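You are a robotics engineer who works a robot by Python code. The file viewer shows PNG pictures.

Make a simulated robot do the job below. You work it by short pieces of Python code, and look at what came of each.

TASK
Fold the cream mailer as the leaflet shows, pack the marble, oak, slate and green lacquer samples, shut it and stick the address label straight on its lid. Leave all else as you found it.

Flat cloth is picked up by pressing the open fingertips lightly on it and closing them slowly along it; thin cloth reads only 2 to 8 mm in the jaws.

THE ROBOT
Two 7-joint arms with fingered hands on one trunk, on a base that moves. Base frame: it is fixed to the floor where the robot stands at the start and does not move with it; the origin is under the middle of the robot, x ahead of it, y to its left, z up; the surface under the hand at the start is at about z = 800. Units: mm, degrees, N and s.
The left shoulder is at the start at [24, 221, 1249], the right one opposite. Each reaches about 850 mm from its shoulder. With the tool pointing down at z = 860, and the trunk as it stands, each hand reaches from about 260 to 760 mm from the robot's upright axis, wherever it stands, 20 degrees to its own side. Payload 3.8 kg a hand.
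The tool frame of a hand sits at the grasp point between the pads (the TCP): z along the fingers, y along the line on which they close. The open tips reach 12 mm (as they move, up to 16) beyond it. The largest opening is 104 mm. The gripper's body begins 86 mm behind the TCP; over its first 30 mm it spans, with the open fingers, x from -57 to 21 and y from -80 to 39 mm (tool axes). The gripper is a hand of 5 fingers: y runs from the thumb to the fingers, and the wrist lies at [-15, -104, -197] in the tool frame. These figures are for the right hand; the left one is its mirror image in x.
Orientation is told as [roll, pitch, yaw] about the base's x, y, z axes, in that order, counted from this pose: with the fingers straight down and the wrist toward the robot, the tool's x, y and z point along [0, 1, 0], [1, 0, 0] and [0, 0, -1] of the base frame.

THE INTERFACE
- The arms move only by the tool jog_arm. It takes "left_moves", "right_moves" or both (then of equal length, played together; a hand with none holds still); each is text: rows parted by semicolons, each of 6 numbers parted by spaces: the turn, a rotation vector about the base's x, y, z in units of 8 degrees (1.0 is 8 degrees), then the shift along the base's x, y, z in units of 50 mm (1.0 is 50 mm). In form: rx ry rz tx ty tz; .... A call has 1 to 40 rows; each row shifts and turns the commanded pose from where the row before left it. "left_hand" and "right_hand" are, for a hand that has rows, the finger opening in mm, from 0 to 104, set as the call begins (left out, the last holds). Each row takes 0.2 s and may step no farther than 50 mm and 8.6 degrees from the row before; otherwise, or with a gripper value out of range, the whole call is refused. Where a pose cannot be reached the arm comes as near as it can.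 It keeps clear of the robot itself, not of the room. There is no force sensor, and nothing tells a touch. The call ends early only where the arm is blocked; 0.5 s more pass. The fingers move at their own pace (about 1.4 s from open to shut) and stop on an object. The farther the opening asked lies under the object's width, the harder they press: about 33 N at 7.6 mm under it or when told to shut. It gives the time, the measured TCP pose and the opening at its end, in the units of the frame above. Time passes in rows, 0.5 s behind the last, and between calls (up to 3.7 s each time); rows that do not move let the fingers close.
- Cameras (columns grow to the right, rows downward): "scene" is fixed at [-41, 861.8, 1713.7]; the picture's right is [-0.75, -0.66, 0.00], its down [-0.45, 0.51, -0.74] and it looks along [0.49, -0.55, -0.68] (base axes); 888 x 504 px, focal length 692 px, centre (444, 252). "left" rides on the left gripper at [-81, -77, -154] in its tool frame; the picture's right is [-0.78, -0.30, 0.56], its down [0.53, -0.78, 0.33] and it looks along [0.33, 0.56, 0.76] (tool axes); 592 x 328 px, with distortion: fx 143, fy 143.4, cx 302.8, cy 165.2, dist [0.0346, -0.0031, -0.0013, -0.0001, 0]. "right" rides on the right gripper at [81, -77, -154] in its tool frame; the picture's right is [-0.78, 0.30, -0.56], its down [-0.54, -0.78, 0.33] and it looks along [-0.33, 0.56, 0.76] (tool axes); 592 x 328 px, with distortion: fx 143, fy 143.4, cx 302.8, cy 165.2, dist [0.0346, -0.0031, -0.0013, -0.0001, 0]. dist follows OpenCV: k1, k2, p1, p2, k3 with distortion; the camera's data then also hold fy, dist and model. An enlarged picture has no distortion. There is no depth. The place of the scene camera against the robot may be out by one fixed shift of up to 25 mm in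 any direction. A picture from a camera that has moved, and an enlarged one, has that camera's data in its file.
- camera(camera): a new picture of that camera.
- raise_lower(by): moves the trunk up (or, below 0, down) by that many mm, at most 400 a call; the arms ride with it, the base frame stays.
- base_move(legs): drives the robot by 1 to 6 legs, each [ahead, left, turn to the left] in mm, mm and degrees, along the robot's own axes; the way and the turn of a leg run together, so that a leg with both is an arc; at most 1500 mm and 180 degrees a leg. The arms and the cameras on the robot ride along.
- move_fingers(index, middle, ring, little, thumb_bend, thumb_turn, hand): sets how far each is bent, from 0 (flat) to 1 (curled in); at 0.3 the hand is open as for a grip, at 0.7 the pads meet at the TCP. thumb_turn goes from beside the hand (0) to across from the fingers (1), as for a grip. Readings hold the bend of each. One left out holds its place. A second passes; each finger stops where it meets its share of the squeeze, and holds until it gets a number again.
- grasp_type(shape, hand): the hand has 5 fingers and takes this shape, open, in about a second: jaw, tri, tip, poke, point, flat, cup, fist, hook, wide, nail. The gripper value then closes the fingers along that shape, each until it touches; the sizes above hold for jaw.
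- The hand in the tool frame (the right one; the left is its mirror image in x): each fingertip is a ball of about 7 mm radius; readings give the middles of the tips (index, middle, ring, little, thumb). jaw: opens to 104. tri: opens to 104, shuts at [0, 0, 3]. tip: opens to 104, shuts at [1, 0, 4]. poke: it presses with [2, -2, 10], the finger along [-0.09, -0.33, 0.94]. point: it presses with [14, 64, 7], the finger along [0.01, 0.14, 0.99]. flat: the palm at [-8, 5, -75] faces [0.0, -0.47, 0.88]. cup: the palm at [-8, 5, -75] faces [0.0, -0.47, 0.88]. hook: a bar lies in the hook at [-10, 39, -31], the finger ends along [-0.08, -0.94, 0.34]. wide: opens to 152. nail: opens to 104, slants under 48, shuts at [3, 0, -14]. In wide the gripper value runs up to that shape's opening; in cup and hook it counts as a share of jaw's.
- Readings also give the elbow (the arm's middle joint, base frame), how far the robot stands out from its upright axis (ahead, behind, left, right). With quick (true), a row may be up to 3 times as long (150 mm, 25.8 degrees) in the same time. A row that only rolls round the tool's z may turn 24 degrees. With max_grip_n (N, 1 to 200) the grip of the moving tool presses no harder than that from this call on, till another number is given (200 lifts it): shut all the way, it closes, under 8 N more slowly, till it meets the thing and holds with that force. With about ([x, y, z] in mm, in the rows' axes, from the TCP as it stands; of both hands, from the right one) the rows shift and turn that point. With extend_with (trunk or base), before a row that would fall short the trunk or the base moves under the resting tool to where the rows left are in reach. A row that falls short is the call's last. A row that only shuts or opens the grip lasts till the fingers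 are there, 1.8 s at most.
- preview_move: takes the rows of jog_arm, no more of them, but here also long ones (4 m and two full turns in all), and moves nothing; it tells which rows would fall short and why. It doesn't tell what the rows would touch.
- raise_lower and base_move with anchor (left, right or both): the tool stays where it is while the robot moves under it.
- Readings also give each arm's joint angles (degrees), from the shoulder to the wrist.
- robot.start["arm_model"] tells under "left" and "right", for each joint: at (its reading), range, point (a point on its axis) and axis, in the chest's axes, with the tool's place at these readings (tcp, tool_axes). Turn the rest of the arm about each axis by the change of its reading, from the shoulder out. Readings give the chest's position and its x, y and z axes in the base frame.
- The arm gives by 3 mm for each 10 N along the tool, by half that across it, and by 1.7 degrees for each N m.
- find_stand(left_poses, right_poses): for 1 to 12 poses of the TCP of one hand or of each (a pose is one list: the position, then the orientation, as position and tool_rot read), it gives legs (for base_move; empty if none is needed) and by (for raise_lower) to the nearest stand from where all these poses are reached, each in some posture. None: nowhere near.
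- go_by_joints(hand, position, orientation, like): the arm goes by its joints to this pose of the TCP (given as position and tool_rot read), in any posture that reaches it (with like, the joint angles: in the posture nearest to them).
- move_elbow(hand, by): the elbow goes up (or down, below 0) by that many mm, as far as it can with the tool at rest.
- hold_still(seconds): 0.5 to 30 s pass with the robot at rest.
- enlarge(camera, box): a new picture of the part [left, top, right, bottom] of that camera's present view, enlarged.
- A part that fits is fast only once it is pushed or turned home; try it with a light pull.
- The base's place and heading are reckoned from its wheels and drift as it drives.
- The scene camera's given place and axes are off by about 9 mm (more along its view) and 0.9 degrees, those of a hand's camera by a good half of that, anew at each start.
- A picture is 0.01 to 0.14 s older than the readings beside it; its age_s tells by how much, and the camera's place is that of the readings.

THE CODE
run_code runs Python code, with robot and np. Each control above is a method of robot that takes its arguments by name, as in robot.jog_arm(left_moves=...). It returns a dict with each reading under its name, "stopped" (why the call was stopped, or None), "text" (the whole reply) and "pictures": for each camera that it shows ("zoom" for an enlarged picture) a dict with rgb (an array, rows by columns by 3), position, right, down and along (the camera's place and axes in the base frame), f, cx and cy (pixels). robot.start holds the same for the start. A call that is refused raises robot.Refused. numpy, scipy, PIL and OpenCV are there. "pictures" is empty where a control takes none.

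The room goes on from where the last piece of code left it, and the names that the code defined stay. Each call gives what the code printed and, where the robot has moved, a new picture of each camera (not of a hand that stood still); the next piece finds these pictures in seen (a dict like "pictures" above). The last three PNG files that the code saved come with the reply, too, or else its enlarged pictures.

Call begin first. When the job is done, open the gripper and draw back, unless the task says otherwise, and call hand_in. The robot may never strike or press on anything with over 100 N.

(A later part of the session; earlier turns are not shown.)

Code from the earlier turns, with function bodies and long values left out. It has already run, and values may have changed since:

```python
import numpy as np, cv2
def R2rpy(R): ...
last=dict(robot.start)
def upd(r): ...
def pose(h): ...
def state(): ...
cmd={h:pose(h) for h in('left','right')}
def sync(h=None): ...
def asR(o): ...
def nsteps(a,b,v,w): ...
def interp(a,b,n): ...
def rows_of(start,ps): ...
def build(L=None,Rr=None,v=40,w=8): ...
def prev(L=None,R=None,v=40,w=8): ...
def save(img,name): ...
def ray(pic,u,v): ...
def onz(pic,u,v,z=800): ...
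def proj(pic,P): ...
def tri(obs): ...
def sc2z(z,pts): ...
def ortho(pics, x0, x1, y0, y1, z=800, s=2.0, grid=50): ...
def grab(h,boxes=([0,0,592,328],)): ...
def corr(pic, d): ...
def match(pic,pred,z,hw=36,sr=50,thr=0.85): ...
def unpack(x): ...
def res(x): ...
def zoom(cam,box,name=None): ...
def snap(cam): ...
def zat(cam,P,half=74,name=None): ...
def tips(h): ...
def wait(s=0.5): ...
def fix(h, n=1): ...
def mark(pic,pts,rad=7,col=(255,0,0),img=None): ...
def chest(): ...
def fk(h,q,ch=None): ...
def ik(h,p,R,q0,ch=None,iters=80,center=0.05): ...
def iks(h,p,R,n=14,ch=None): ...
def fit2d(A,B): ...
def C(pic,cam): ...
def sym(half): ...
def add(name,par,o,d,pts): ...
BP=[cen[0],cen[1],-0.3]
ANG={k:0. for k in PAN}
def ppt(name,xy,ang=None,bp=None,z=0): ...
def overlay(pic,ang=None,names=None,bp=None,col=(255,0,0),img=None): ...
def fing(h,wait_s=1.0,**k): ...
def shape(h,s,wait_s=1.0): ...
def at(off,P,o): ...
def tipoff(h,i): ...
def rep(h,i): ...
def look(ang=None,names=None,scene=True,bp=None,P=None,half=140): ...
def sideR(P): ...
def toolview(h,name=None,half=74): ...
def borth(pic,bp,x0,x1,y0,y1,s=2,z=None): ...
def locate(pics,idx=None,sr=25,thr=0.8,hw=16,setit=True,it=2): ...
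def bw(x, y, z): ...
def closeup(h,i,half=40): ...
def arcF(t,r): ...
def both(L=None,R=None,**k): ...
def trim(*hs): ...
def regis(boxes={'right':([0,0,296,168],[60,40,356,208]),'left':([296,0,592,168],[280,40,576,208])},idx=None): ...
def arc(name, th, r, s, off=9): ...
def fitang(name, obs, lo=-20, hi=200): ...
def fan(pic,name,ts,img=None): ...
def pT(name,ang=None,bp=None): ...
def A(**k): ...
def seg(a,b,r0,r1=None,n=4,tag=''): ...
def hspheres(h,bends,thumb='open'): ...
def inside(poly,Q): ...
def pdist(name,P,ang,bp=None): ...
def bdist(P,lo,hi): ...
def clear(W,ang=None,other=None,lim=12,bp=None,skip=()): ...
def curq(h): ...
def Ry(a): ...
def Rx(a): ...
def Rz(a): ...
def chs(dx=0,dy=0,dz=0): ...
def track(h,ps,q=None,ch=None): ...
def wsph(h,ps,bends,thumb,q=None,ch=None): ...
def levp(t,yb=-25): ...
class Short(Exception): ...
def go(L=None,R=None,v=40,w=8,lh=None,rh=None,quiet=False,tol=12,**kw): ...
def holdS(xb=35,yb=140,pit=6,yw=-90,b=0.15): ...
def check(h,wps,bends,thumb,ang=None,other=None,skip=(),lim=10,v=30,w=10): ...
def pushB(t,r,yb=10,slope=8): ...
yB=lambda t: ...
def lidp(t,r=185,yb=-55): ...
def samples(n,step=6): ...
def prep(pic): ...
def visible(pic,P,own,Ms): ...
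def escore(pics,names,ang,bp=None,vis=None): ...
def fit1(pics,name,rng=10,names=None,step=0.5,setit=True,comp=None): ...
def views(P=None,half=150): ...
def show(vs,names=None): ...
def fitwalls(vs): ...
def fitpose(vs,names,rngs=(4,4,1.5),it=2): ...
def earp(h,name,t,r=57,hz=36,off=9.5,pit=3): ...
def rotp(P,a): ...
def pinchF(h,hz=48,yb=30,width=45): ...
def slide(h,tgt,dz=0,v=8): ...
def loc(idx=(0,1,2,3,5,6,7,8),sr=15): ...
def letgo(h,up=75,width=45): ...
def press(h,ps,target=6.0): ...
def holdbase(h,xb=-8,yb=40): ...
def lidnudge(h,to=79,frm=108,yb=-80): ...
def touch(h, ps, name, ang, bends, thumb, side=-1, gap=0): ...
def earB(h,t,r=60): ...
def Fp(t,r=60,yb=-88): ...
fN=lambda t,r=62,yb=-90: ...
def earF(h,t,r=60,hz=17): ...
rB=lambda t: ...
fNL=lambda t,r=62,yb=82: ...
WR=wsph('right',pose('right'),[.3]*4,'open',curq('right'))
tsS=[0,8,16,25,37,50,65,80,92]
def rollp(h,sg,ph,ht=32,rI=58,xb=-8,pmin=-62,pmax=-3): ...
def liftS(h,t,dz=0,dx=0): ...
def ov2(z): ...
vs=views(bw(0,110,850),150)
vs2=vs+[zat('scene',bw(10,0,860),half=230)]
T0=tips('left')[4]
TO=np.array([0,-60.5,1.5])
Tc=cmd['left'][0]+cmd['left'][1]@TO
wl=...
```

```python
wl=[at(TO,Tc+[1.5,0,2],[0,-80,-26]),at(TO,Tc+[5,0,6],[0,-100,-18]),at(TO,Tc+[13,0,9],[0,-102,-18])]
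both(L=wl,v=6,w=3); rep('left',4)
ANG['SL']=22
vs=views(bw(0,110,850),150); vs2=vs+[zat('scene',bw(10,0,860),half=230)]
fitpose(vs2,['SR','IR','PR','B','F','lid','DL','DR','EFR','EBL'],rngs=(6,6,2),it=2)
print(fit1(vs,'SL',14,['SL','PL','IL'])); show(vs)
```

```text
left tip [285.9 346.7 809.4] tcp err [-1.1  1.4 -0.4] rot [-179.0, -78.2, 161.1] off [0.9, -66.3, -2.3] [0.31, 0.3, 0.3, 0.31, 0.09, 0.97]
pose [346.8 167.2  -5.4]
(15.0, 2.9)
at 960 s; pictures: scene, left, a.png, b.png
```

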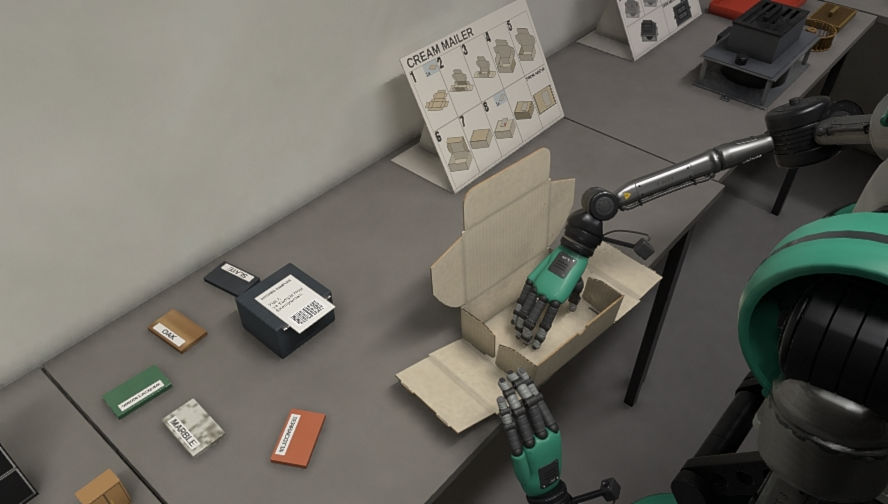

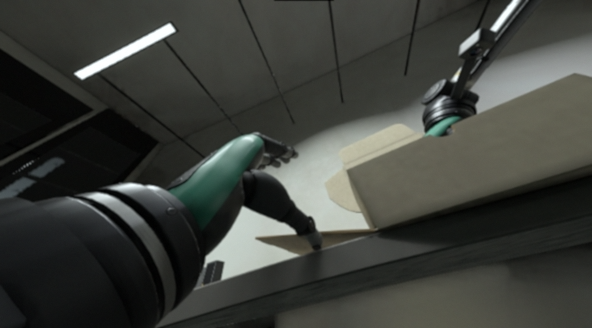

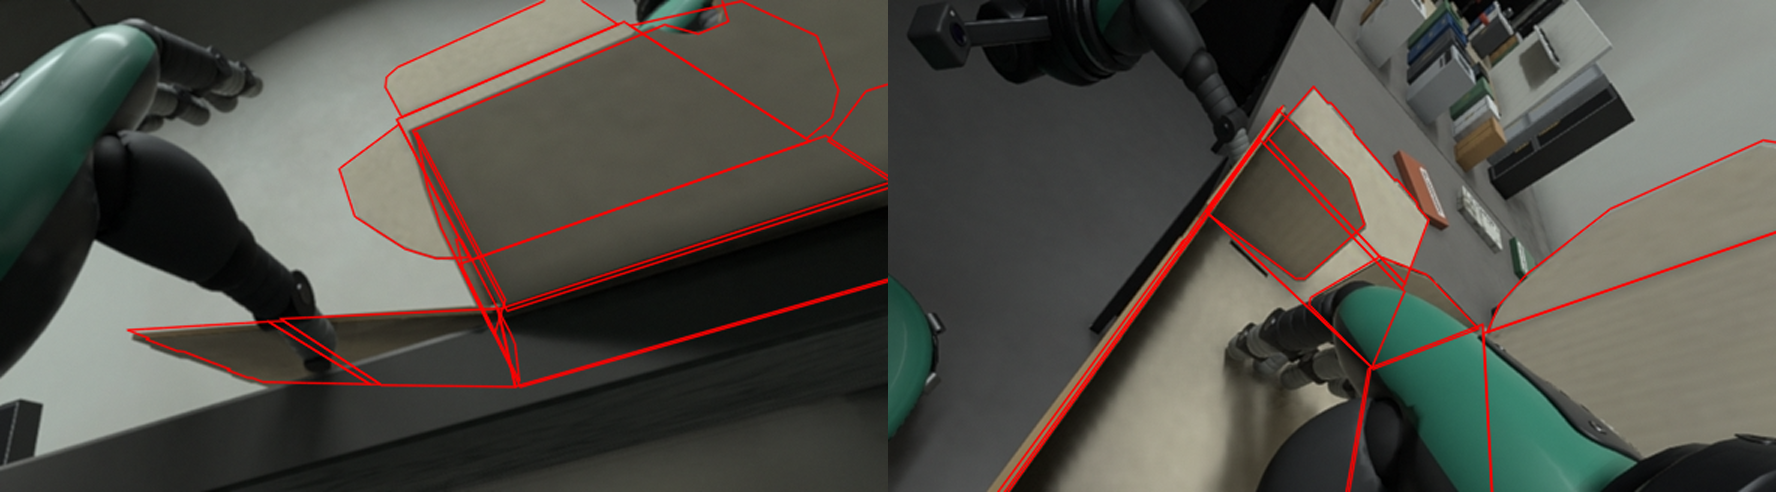

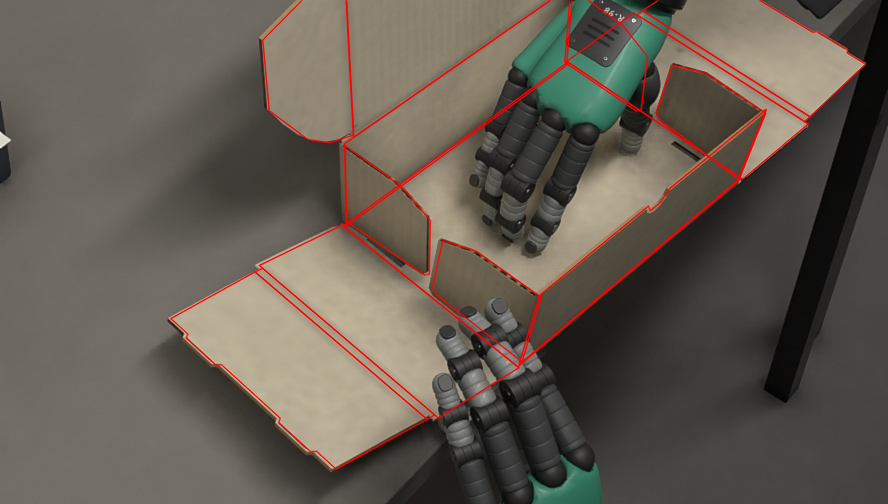

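```python
p,R=cmd['left']
both(L=[(p+[-12,0,0],None),(p+[-45,0,-3],None)],v=8)
both(L=[([235,470,900],[0,-70,-35])],v=30)
p,R=cmd['right']
both(R=[(p+[0,0,13],None)],v=6); trim('right'); print(tips('right'))
ANG['SL']=2
vs=views(bw(0,30,850),170); vs2=vs+[zat('scene',bw(10,0,860),half=260)]
fitpose(vs2,['SR','IR','PR','B','F','lid','DL','DR','EFR','EBL'],rngs=(4,4,1.5),it=2)
print(fit1(vs2,'SL',8,['SL','PL','IL'])); show(vs)
```

```text
[[324.4 203.4 819.1]
 [341.  204.  817.5]
 [359.  204.2 821.1]
 [373.9 199.5 841.6]
 [328.3  85.3 814.8]]
pose [347.3 167.   -5.5]
(2.0, 2.0)
at 968 s; pictures: scene, right, left, a.png, b.png
```

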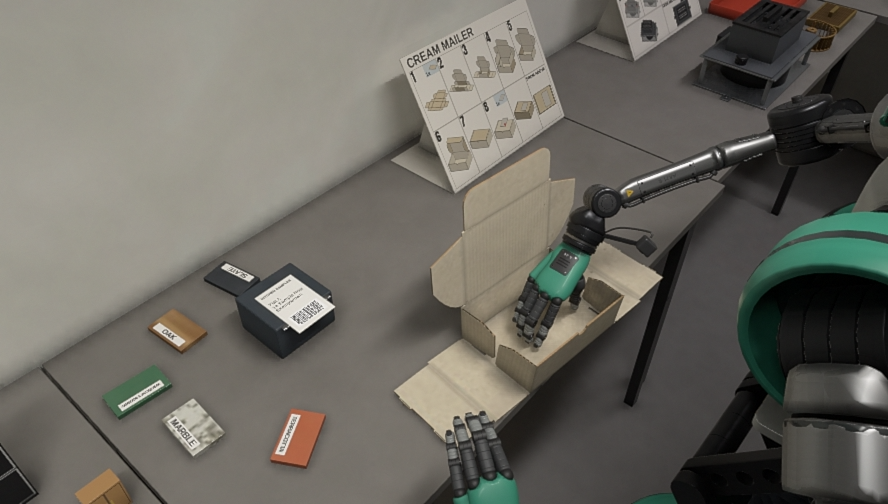

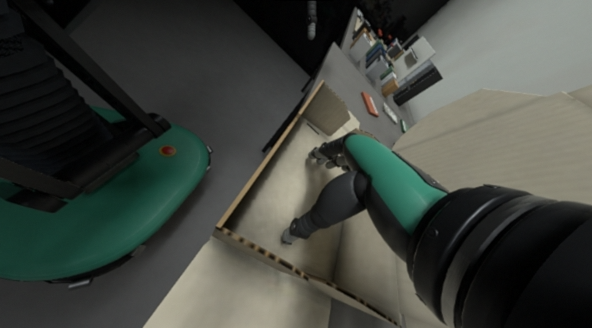

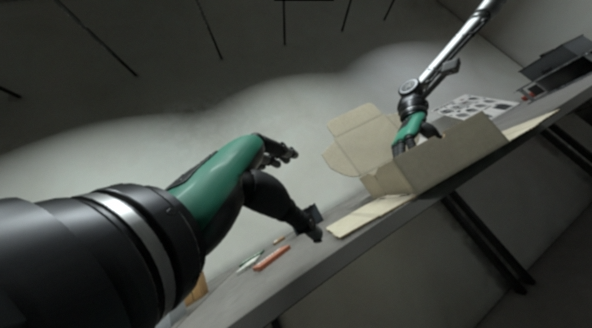

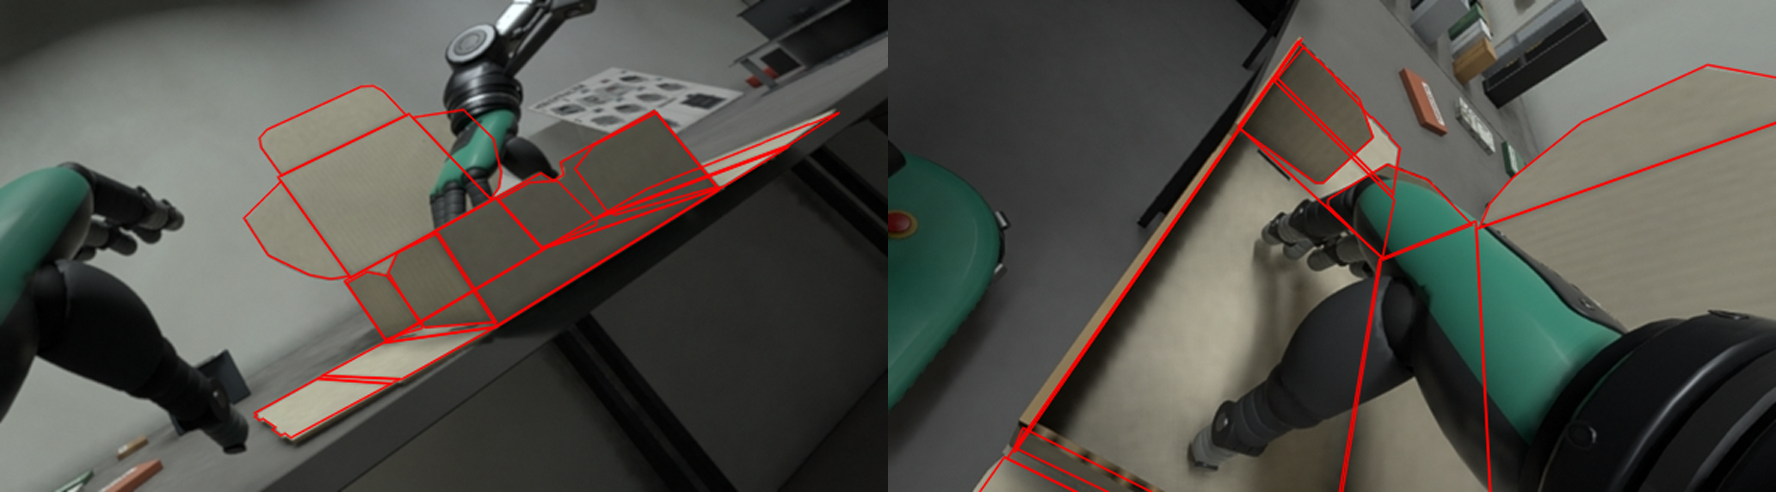

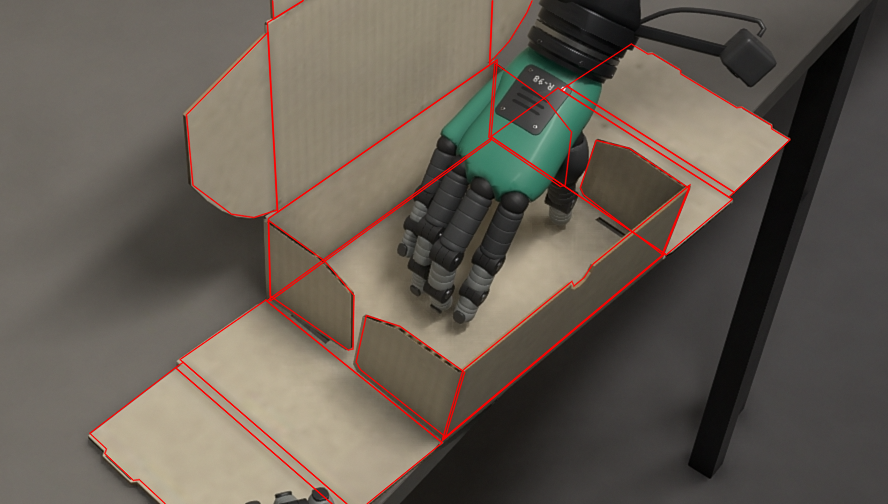

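```python
p,R=cmd['right']; print(p)
o=[0,-2,87.6]
wr=[([290,150,p[2]],o),([246,150,p[2]],o)]
check('right',wr[:1],[.3]*4,'open',lim=6)
prev(R=wr)
both(R=wr[:1],v=15); both(R=wr[1:],v=6); wait(0.5); print(tips('right'))
both(R=[([262,150,p[2]],o)],v=10)
BP[:]=[311,165,0]
vs=views(bw(0,30,850),170); vs2=vs+[zat('scene',bw(10,0,860),half=260)]
fitpose(vs2,['SR','IR','PR','SL','IL','B','lid','DL','DR','EBL'],rngs=(8,10,3),it=3)
print(fit1(vs2,'F',6,['F']),fit1(vs2,'B',6,['DL','DR','T','lid'])); show(vs)
```

```text
[329.  146.3 818.4]
   0 / 2 [309.5 148.1 818.4] base:thbT 3, table:thbT 6
   1 / 2 [290.  150.  818.4] base:thbT 4, F:idxT 5, table:thbT 6
every row is in reach
right fingertips at the last pose, as now bent (base frame): [[243.0, 208.0, 820.0], [260.0, 208.0, 819.0], [277.0, 209.0, 822.0], [292.0, 204.0, 842.0], [244.0, 91.0, 817.0]]
[[243.6 208.8 819.3]
 [259.9 209.2 817.8]
 [277.9 209.1 821.4]
 [292.6 204.4 842. ]
 [245.   90.6 816.3]]
pose [314.5 172.8  -0.9]
(81.5, 1.6) (90.0, 2.4)
at 972 s; pictures: scene, right, a.png, b.png
```

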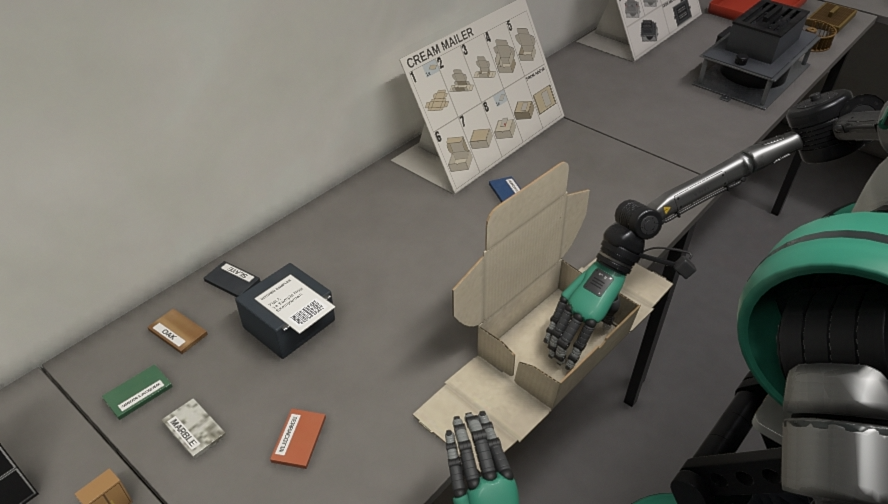

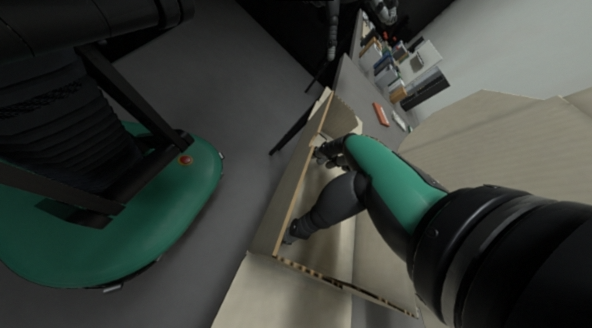

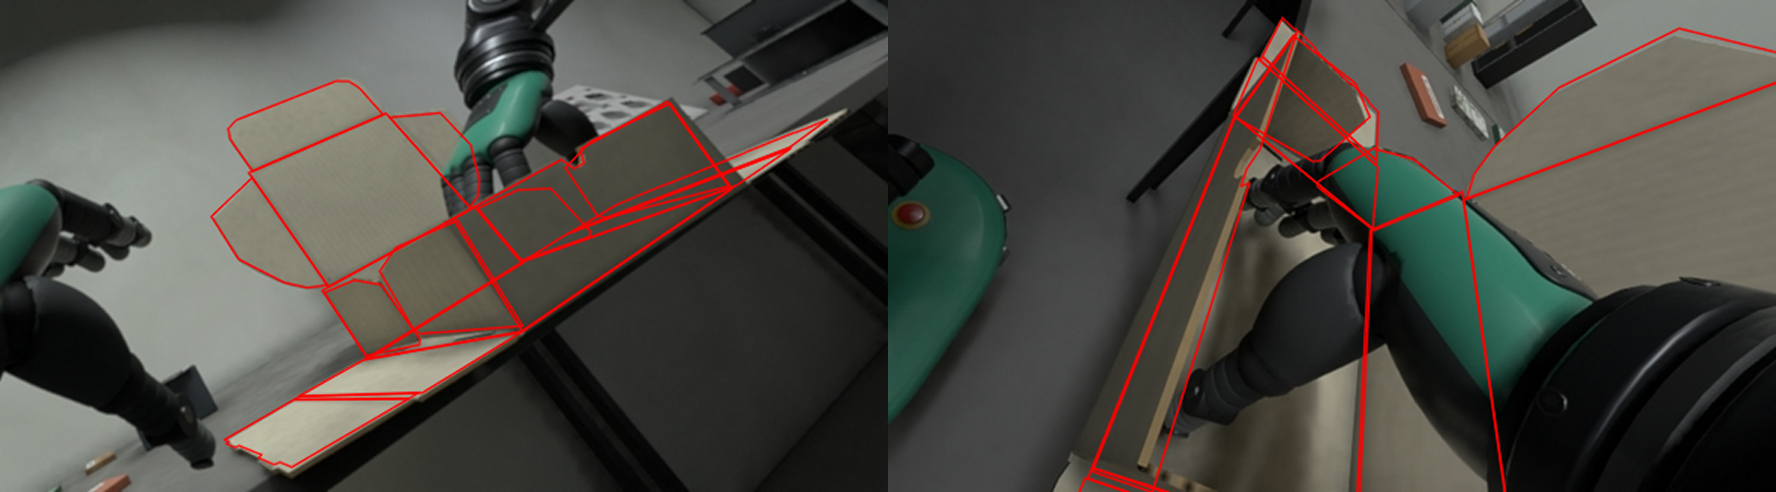

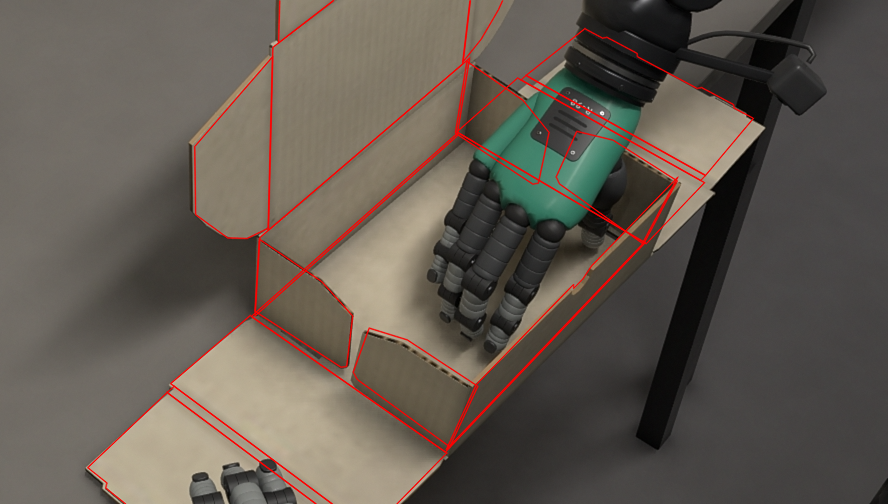

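```python
import time
ANG['F']=84.5;ANG['B']=86.5
def gridpose(vs,names,dx=8,dy=8,dyaw=4,step=2.,c=None):
    c=list(BP) if c is None else c; _,V=escore(vs,names,ANG,c); best=[]
    for a in np.arange(-dyaw,dyaw+.01,step*0.35):
        for x in np.arange(-dx,dx+.01,step):
            for y in np.arange(-dy,dy+.01,step):
                b=[c[0]+x,c[1]+y,c[2]+a]; best.append((escore(vs,names,ANG,b,V)[0],b))
    best.sort(key=lambda t:-t[0]); BP[:]=best[0][1]; print([(round(s,1),np.round(b,1).tolist()) for s,b in best[:3]])
    fitpose(vs,names,rngs=(2,2,0.8),it=2)
t0=time.time()
gridpose(vs2,['SR','IR','SL','IL','base'],c=[310,170,-2.5],dx=6,dy=6,dyaw=2.8); print(time.time()-t0)
print(fit1(vs2,'F',6,['F']),fit1(vs2,'B',6,['DL','DR','T','lid'])); show(vs)
```

```text
[(np.float64(189.9), [310.0, 174.0, -2.5]), (np.float64(184.3), [310.0, 172.0, -2.5]), (np.float64(181.5), [310.0, 176.0, -2.5])]
pose [309.9 173.4  -2.3]
4.217729091644287
(84.0, 1.6) (89.0, 3.0)
at 972 s; pictures: a.png, b.png
```

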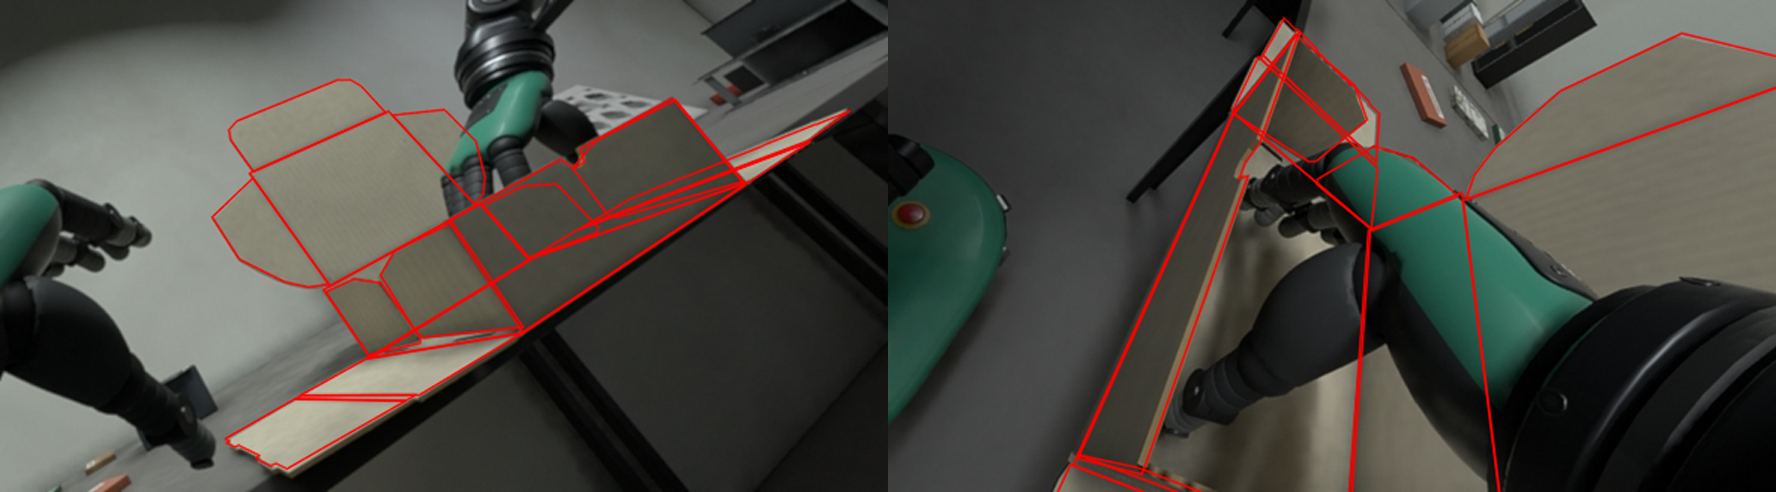

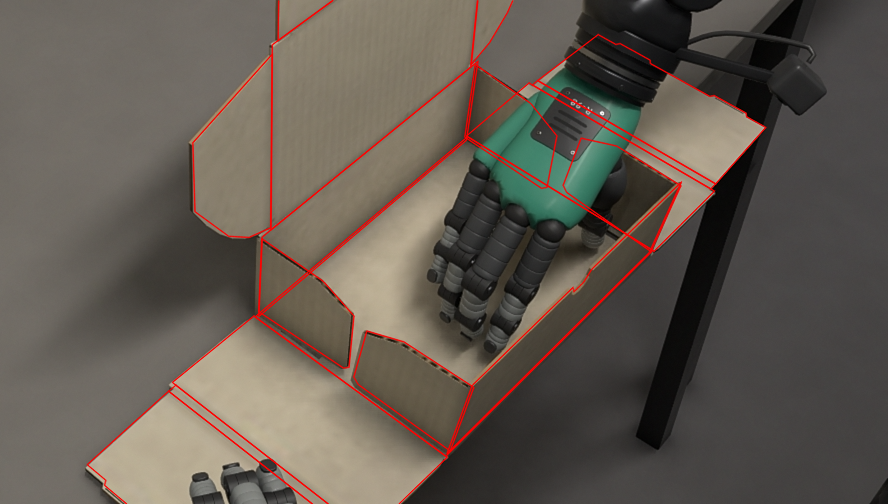

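```python
def thumbw(w):
    f=np.clip(w/104,0,1);a=np.array([(2,-30,-48),(1,-19,-15),(0,-8,3)],float);b=np.array([(2,-41,-50),(1,-53,-19),(0,-59,2)],float)
    t=a+(b-a)*f; t[1:,2]+=3*np.sin(np.pi*f); return [tuple(x) for x in t]
bendw=lambda w:[0.7-0.4*w/104]*4
def hs(h,ps,w,q=None): return wsph(h,ps,bendw(w),thumbw(w),q)
hp=holdbase('right',2,46); hp=(hp[0]+[0,0,3],hp[1])
print(clear(hs('right',hp,72),lim=14))
WR=hs('right',hp,72,ik('right',hp[0],hp[1],curq('right'))[0])
W1=34
TO=np.array([0,-(W1/2+7.5),5.])
def liftS(h,t,dz=0,dx=0,r=128):
    s=1 if h=='left' else -1;nm='SL' if s>0 else 'SR'
    x0=(272-bw(0,s*240,0)[0]); xb=np.interp(t,[6,25],[min(x0,-42),-40])
    pit=np.interp(t,[10,70],[-88,-75]); yaw=np.interp(t,[10,70],[20,50])
    P=arc(nm,t,r,xb,10)+[dx,0,dz]
    return at(TO,P,[0,pit,-s*yaw+BP[2]])
for t in tsS:
    ps=liftS('left',t); print(t,ps[0],ps[0]+ps[1]@TO,clear(hs('left',ps,W1),A(SL=t),WR,lim=9))
wl=[liftS('left',0,dz=20,dx=-70),liftS('left',0,dz=-8,dx=-50),liftS('left',0,dz=-8)]
for q,e,m in track('left',build(wl+[liftS('left',t) for t in tsS],None,30,10)['left'])[::3]: print(q,round(e),round(m))
for sg,ph in [(55,0),(70,10),(90,30),(90,45),(90,60),(90,90),(90,120),(90,140),(90,160),(90,175)]:
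    ps,w_,a=rollp('left',sg,ph); print(sg,ph,ps[0],round(w_),clear(hs('left',ps,w_),a,WR,lim=9),[(np.round(q).astype(int).tolist(),round(m)) for q,m,_ in iks('left',*ps,n=8)[:1]])
```

```text
base:thbT -1, EFR:thb 12, EBR:thb 7, table:thbT 1
0 [268.2 417.2 817.5] [272.1 415.6 792.8] IL:thbT 0, table:thbT 6
8 [269.  417.1 835.4] [272.8 415.6 810.7] IL:thbT 0, table:thbT 8
16 [272.7 414.5 853.2] [275.9 413.  828.4] IL:thbT 0
25 [276.9 408.5 872.6] [279.2 407.1 847.7] IL:thbT 0
37 [277.4 395.9 896.6] [278.7 394.9 871.6] IL:thbT 0
50 [277.7 376.7 919.1] [278.  376.5 894.1] IL:thbT 0
65 [277.6 348.8 939. ] [276.9 349.6 914. ] IL:thbT -0
80 [276.6 317.3 951.3] [275.7 318.5 926.3] IL:thbT -0
92 [275.5 290.7 955. ] [274.6 291.9 930. ] IL:thbT -0
[-32.6  37.6  -6.6  81.8   8.7  73.3  21.5] 0 33
[-17.8  21.3 -13.5  54.8   7.2  94.2  13.7] 0 21
[ -3.8  18.4 -15.6  39.4   5.9  96.   16.1] 0 19
[-14.1  24.9 -14.3  62.    7.8  83.7  16.9] 0 31
[-19.7  41.4 -17.7  86.    7.7  67.8  25.4] 0 46
[-16.3  49.5 -24.4  94.8   8.9  60.5  27.2] 0 49
55 0 [311.1 402.2 865.2] 96 IL:midT -1, table:thbT 7 []
70 10 [309.4 360.8 888.1] 96 IL:midT -2 [([33, 41, -57, 46, -18, 97, 55], 18)]
90 30 [306.6 291.7 891.1] 96 IL:midT -1 [([43, 44, -83, 58, 0, 84, 47], 31)]
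90 45 [306.1 277.6 883.3] 96 SL:thbT 6, IL:midT -1, EFL:thbT 3 [([43, 42, -83, 57, 0, 83, 46], 32)]
90 60 [305.7 269.8 879. ] 89 SL:thbT 1, IL:midT -0, EFL:thbT -1 [([45, 45, -84, 64, -4, 74, 48], 41)]
90 90 [305.5 263.  866.5] 77 SL:thbT 1, IL:midT 0, EFL:thbT -1 [([50, 51, -87, 79, -18, 56, 59], 59)]
90 120 [305.5 263.  852.6] 59 SL:thbT 1, IL:rngT 0, EFL:thbT -2 [([57, 53, -92, 89, -42, 42, 83], 55)]
90 140 [305.6 266.6 843.9] 45 SL:thbT 1, PL:thb 8, IL:rngT -0, EFL:thbT -2 [([62, 51, -95, 94, -65, 40, 107], 50)]
90 160 [305.9 274.  831.6] 29 SL:thbT 1, IL:litT -2, EFL:thbT -2 [([61, 50, -94, 93, -71, 41, 110], 51)]
90 175 [306.2 281.1 824.4] 15 SL:thbT 1, IL:litT -7, EFL:thbT -2, EBL:litT -1 [([61, 51, -94, 92, -70, 41, 108], 52)]
at 972 s; pictures: none, as the robot has not moved
```

```python
hp=holdbase('right',0,44); hp=(hp[0]+[0,0,2.5],hp[1])
p,R=cmd['right']
both(R=[(p+[30,0,10],None),(hp[0]+[0,15,30],hp[1])],v=20,rh=72)
r=upd(robot.raise_lower(by=-90,anchor='both')); print(r['stopped'],r['text'][:200]); sync('left'); sync('right'); state()
both(R=[(hp[0]+[0,0,25],hp[1])],v=20)
press('right',hp,6.5)
state()
```

```text
None time_s: 975.5
left_position: [235.2, 470.6, 902.5]
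left_tool_rot: [0.1, -70.1, -35.1]
left_grip_width: 98.5
left_shape: jaw
left_bend: [0.31, 0.3, 0.3, 0.31, 0.11, 0.97]
left_fingertips: [[-5.9, 57.0,
left [235.2, 470.6, 902.5] [0.1, -70.1, -35.1] w 98.5 jaw J [-56.7, 49.2, 18.1, 110.3, 15.4, 59.8, 27.6] el [-195.0, 610.4, 1075.8]
right [309.8, 143.1, 848.2] [-0.4, -2.3, 87.9] w 74.2 jaw J [65.2, 46.0, -80.2, 110.4, -94.3, 50.6, 147.5] el [147.9, -250.7, 1080.5]
t 975.5 base [-80.5, 163.4, -0.4] chest [-85.7, 163.7, 1191.4] stopped None
right press dz -6.5 [ 0.9 -0.3  5.8] [0.2, -1.7, 87.2] [812.6 812.6 816.6 830.1 810.8] [0.42, 0.42, 0.42, 0.43, 0.42, 0.99]
left [234.6, 470.6, 901.1] [0.2, -70.1, -35.1] w 98.5 jaw J [-56.6, 49.2, 17.9, 110.2, 15.3, 59.8, 27.6] el [-193.2, 612.2, 1080.3]
right [309.0, 129.1, 815.3] [0.2, -1.7, 87.2] w 72.7 jaw J [62.1, 46.6, -81.1, 107.6, -94.6, 48.5, 144.0] el [138.4, -247.0, 1069.8]
t 979.4 base [-80.5, 163.4, -0.4] chest [-86.7, 164.0, 1191.9] stopped None
at 979 s; pictures: scene, right
```

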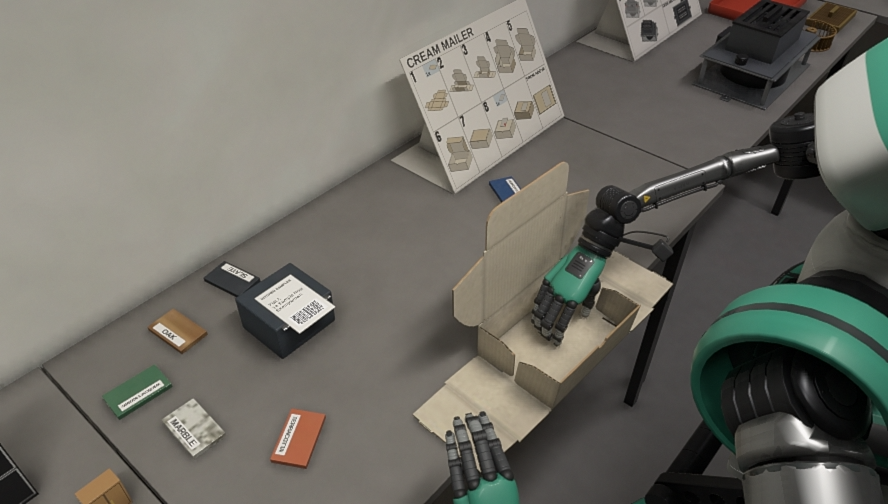

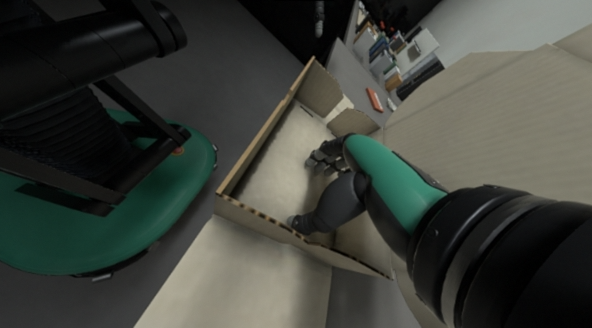

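```python
p,R=cmd['right']
both(R=[(p+[0,0,-0.5],[0,0.8,90+BP[2]])],v=5,w=1.5); print(tips('right')[:,2],pose('right')[0]-cmd['right'][0],last['right_tool_rot'],last['right_bend'])
WR=hs('right',pose('right'),72,curq('right'))
wl=[liftS('left',0,dz=20,dx=-70),liftS('left',0,dz=-8,dx=-45)]
check('left',wl,bendw(W1),thumbw(W1),other=WR)
both(L=wl,v=25,lh=W1,max_grip_n=45); wait(1.0); trim('left'); rep('left',4); print(last['left_fingertips'],last['left_grip_width'])
vs=views(bw(0,130,840),150); vs2=vs+[zat('scene',bw(10,0,860),half=260)]
fitpose(vs2,['SR','IR','SL','IL','base'],rngs=(3,3,1),it=2); show(vs)
```

```text
[811.2 810.  814.7 828.2 811.5] [ 0.8 -0.3  5.6] [0.0, 0.0, 87.5] [0.43, 0.43, 0.42, 0.43, 0.42, 1.0]
left tip [225.6 417.3 785.2] tcp err [0.9 1.6 0.6] rot [-7.3, -87.9, -15.0] off [-0.7, -24.8, 2.9] [0.57, 0.57, 0.57, 0.57, 0.57, 1.0]
[[-6.0, 23.5, 4.6], [11.5, 23.0, 3.5], [28.3, 24.9, -0.2], [42.4, 27.2, -12.5], [-0.7, -24.8, 2.9]] 34.5
pose [310.1 174.5  -2.3]
at 984 s; pictures: scene, right, left, a.png, b.png
```

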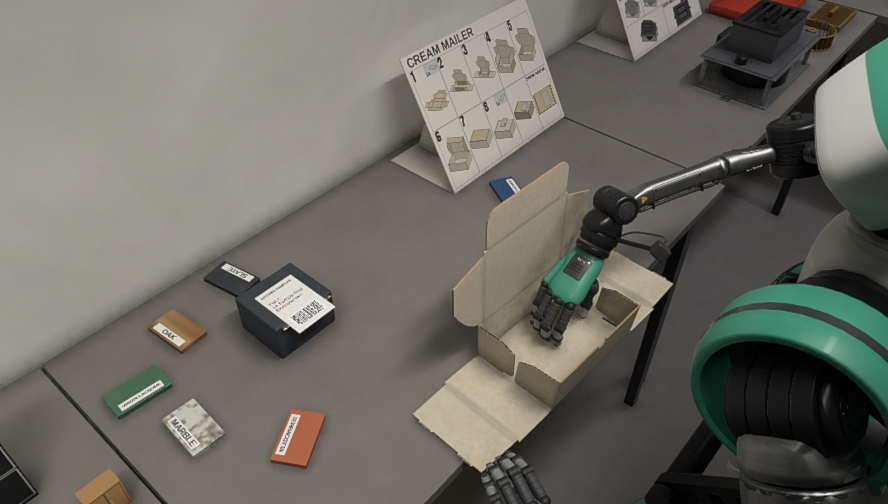

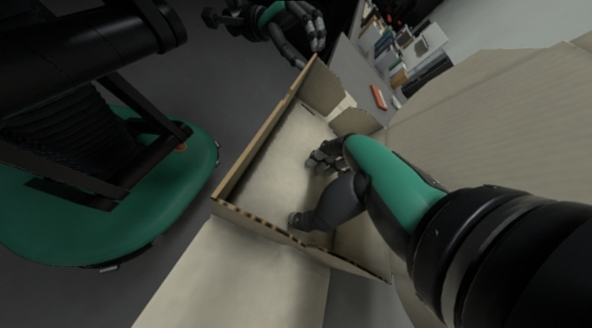

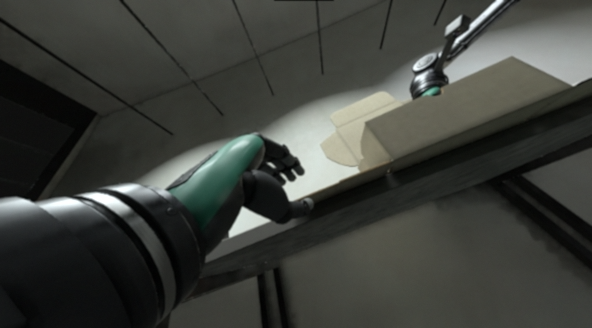

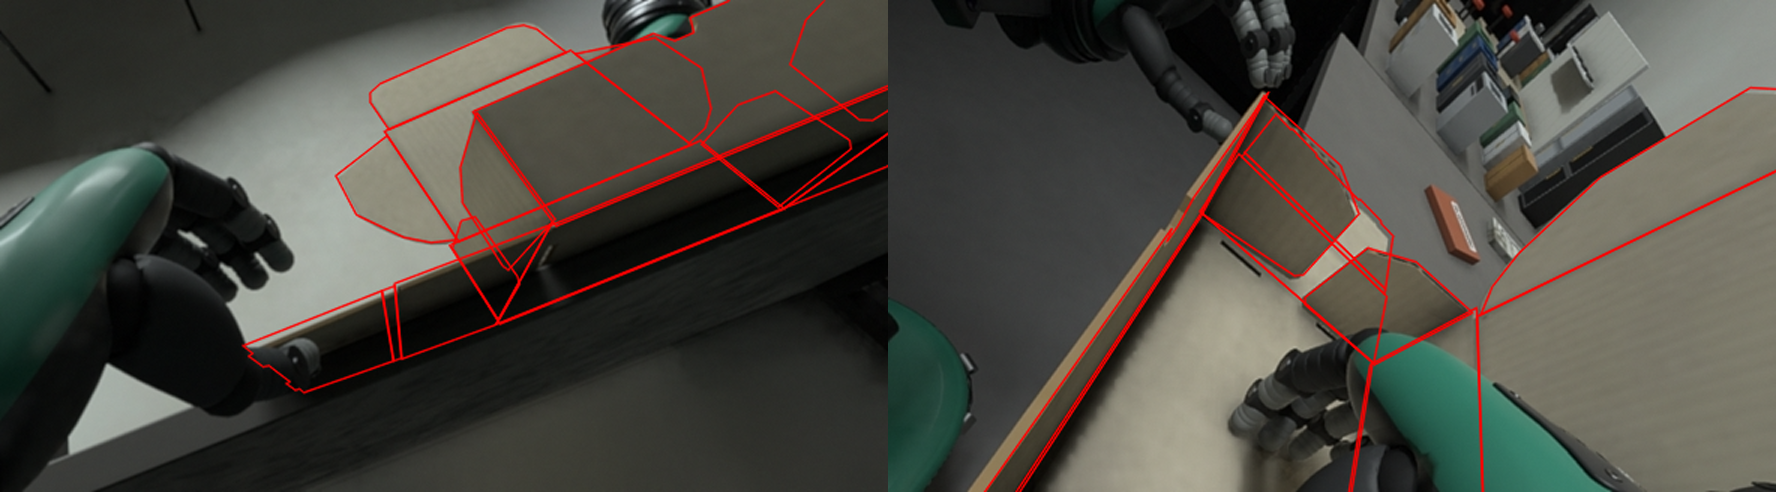

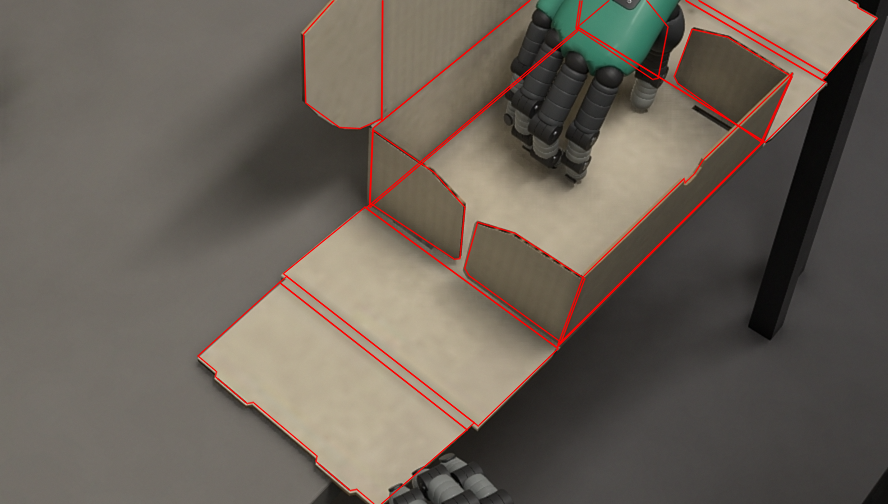

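```python
TO=np.array([0,-24.8,3.])
both(L=[liftS('left',0,dz=-9,dx=-1)],v=12); rep('left',4)
both(L=[liftS('left',t,dx=-1) for t in (1,8,16,27)],v=8); rep('left',4)
ANG['SL']=22;ANG['PL']=5;ANG['IL']=5
vs=views(bw(0,130,840),150); vs2=vs+[zat('scene',bw(10,0,860),half=260)]
fitpose(vs2,['SR','IR','B','base','lid'],rngs=(3,3,1),it=2); print(fit1(vs,'SL',10,['SL']),fit1(vs,'PL',12,['IL'])); show(vs)
```

```text
left tip [271.5 414.8 785. ] tcp err [ 0.8 -1.2  1.2] rot [-8.4, -88.0, -14.0] off [-0.7, -24.8, 2.9] [0.57, 0.57, 0.57, 0.57, 0.57, 1.0]
left tip [278.4 407.  851.5] tcp err [ 0.5  1.1 -0.4] rot [-1.2, -84.3, -29.5] off [-0.7, -24.8, 2.9] [0.57, 0.57, 0.57, 0.57, 0.58, 1.0]
pose [309.1 173.2  -2.4]
(21.5, 1.8) (5.0, 1.9)
at 988 s; pictures: scene, left, a.png, b.png
```

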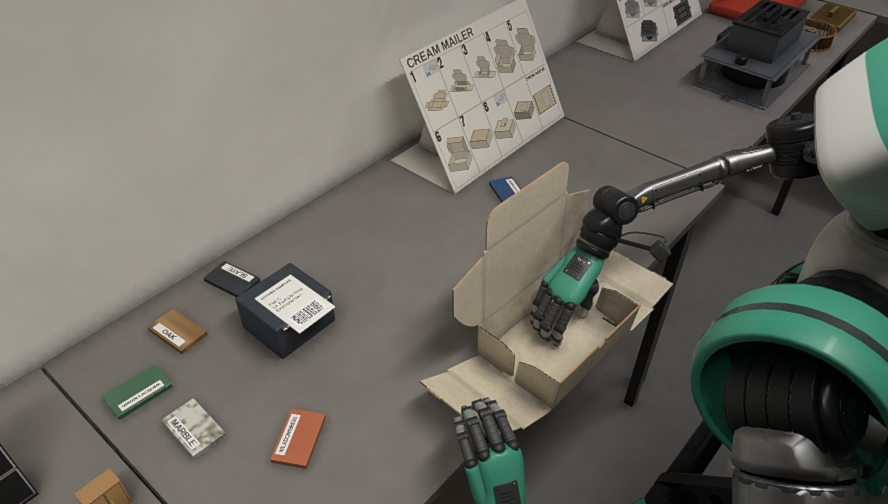

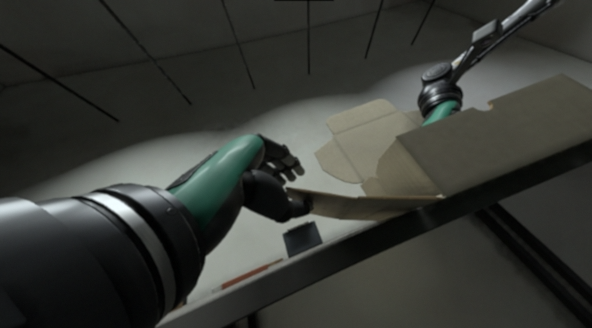

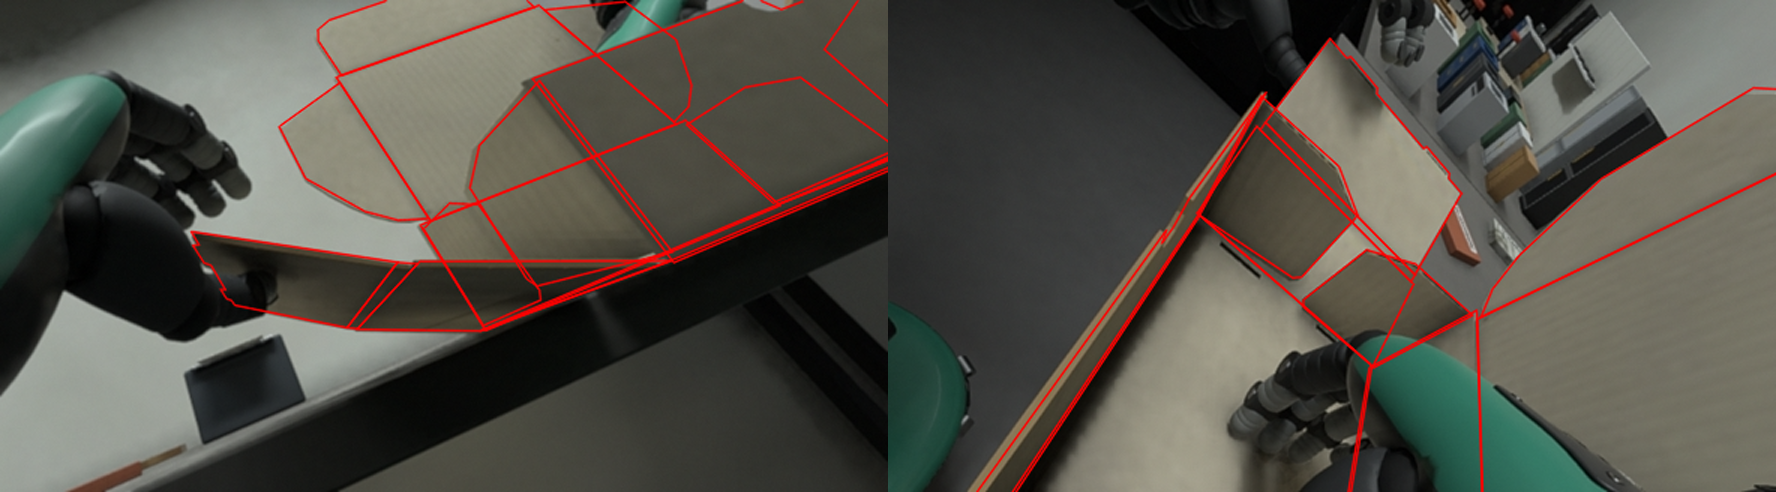

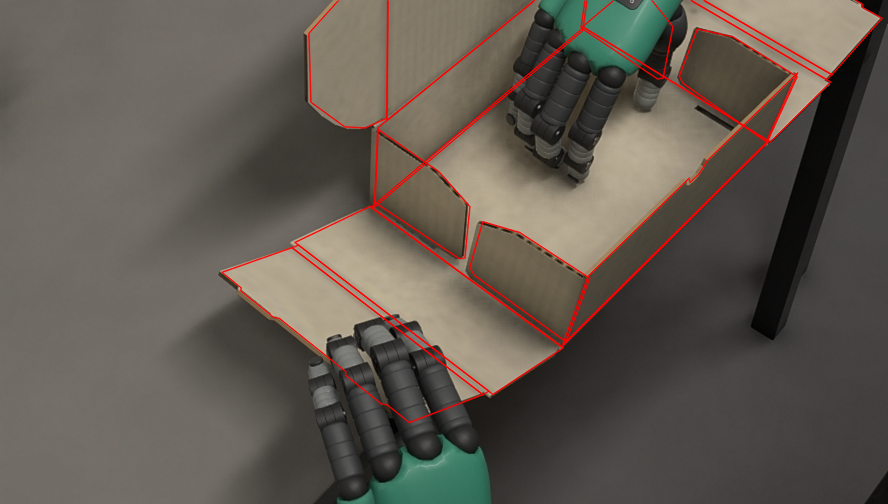

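```python
BP[:]=[310.1,174.4,-2.3]
both(L=[liftS('left',t,dx=-1) for t in (37,50,62,74,85,95)],v=10,w=4); rep('left',4)
ANG['SL']=86;ANG['PL']=10;ANG['IL']=10
vs=views(bw(0,110,870),150)
print(fit1(vs,'SL',12,['SL']),fit1(vs,'PL',14,['IL']),fit1(vs,'EFL',8),fit1(vs,'F',6)); show(vs)
```

```text
left tip [272.4 287.5 931. ] tcp err [-1.2  1.2 -0.5] rot [-1.1, -74.8, -51.3] off [0.2, -23.4, 2.6] [0.57, 0.57, 0.57, 0.57, 0.57, 1.0]
(81.5, 1.2) (19.0, 2.2) (93.0, 1.2) (84.0, 1.4)
at 992 s; pictures: scene, left, a.png, b.png
```

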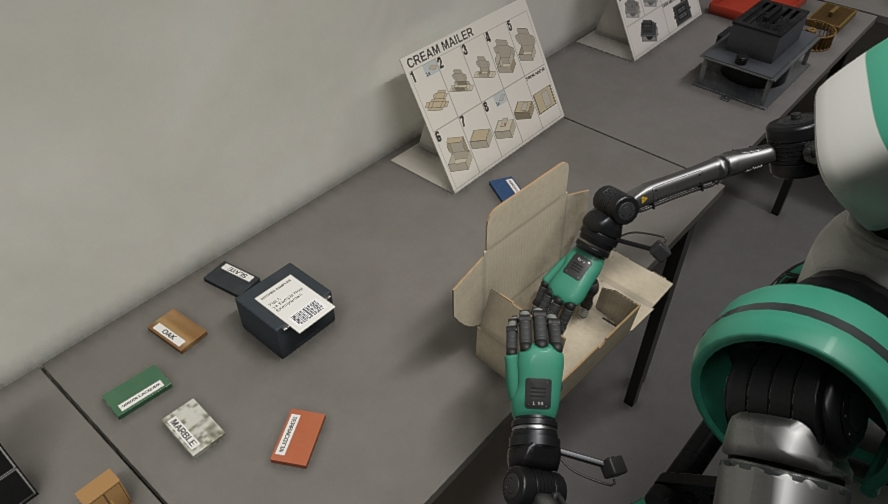

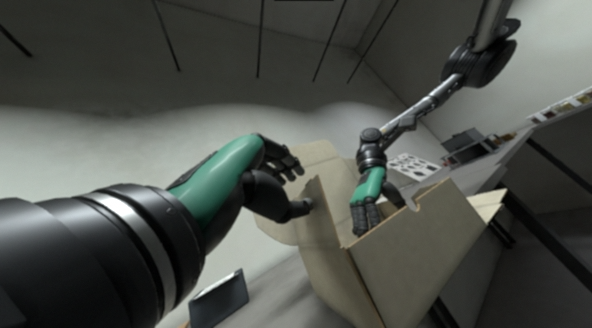

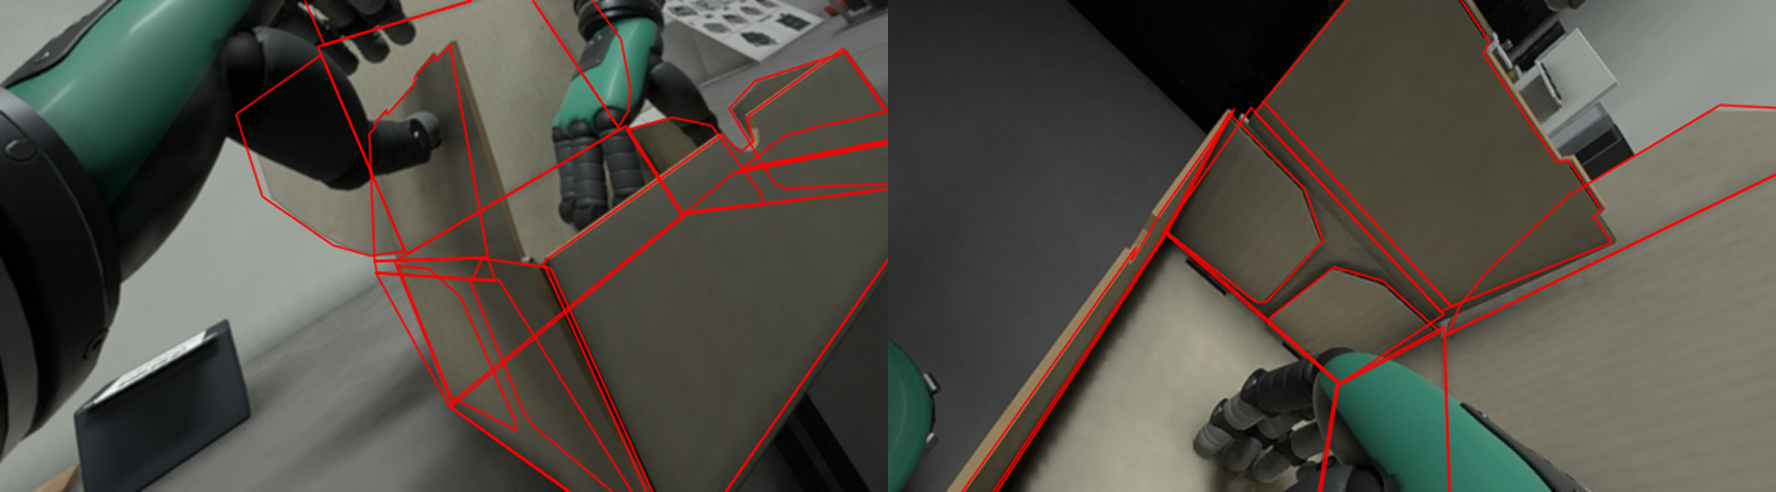

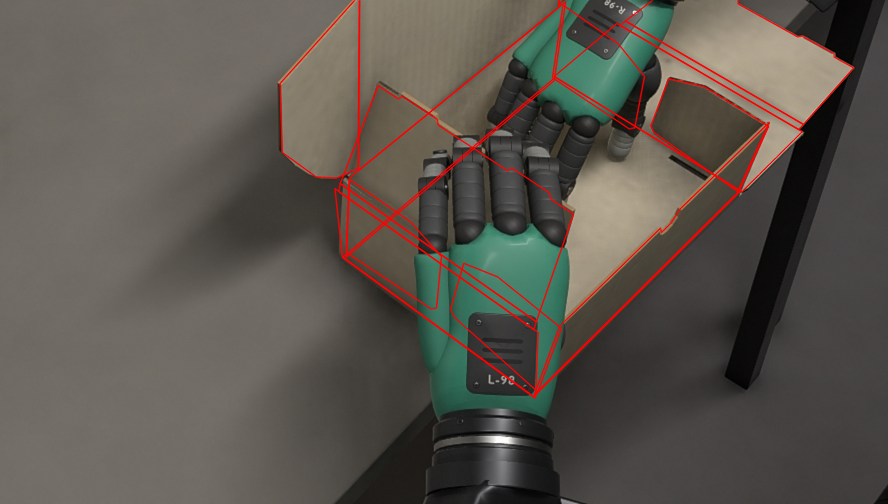

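```python
both(L=[liftS('left',t,dx=-1) for t in (85,74,62,52,45)],v=12,w=5)
p,R=cmd['left']
both(L=[(p+[-25,40,0],None)],v=20)
ANG['SL']=58;ANG['PL']=2;ANG['IL']=2;ANG['EFL']=89
vs=views(bw(0,130,870),150)
print(fit1(vs,'SL',12,['SL','PL','IL']),fit1(vs,'SL',6,['SL']),fit1(vs,'PL',10,['IL']),fit1(vs,'EFL',6),fit1(vs,'EBL',6),fit1(vs,'B',6,['DL','T'])); show(vs)
```

```text
(49.0, 2.8) (49.5, 1.4) (1.5, 1.8) (86.5, 1.2) (93.5, 1.3) (89.5, 3.0)
at 996 s; pictures: scene, left, a.png, b.png
```

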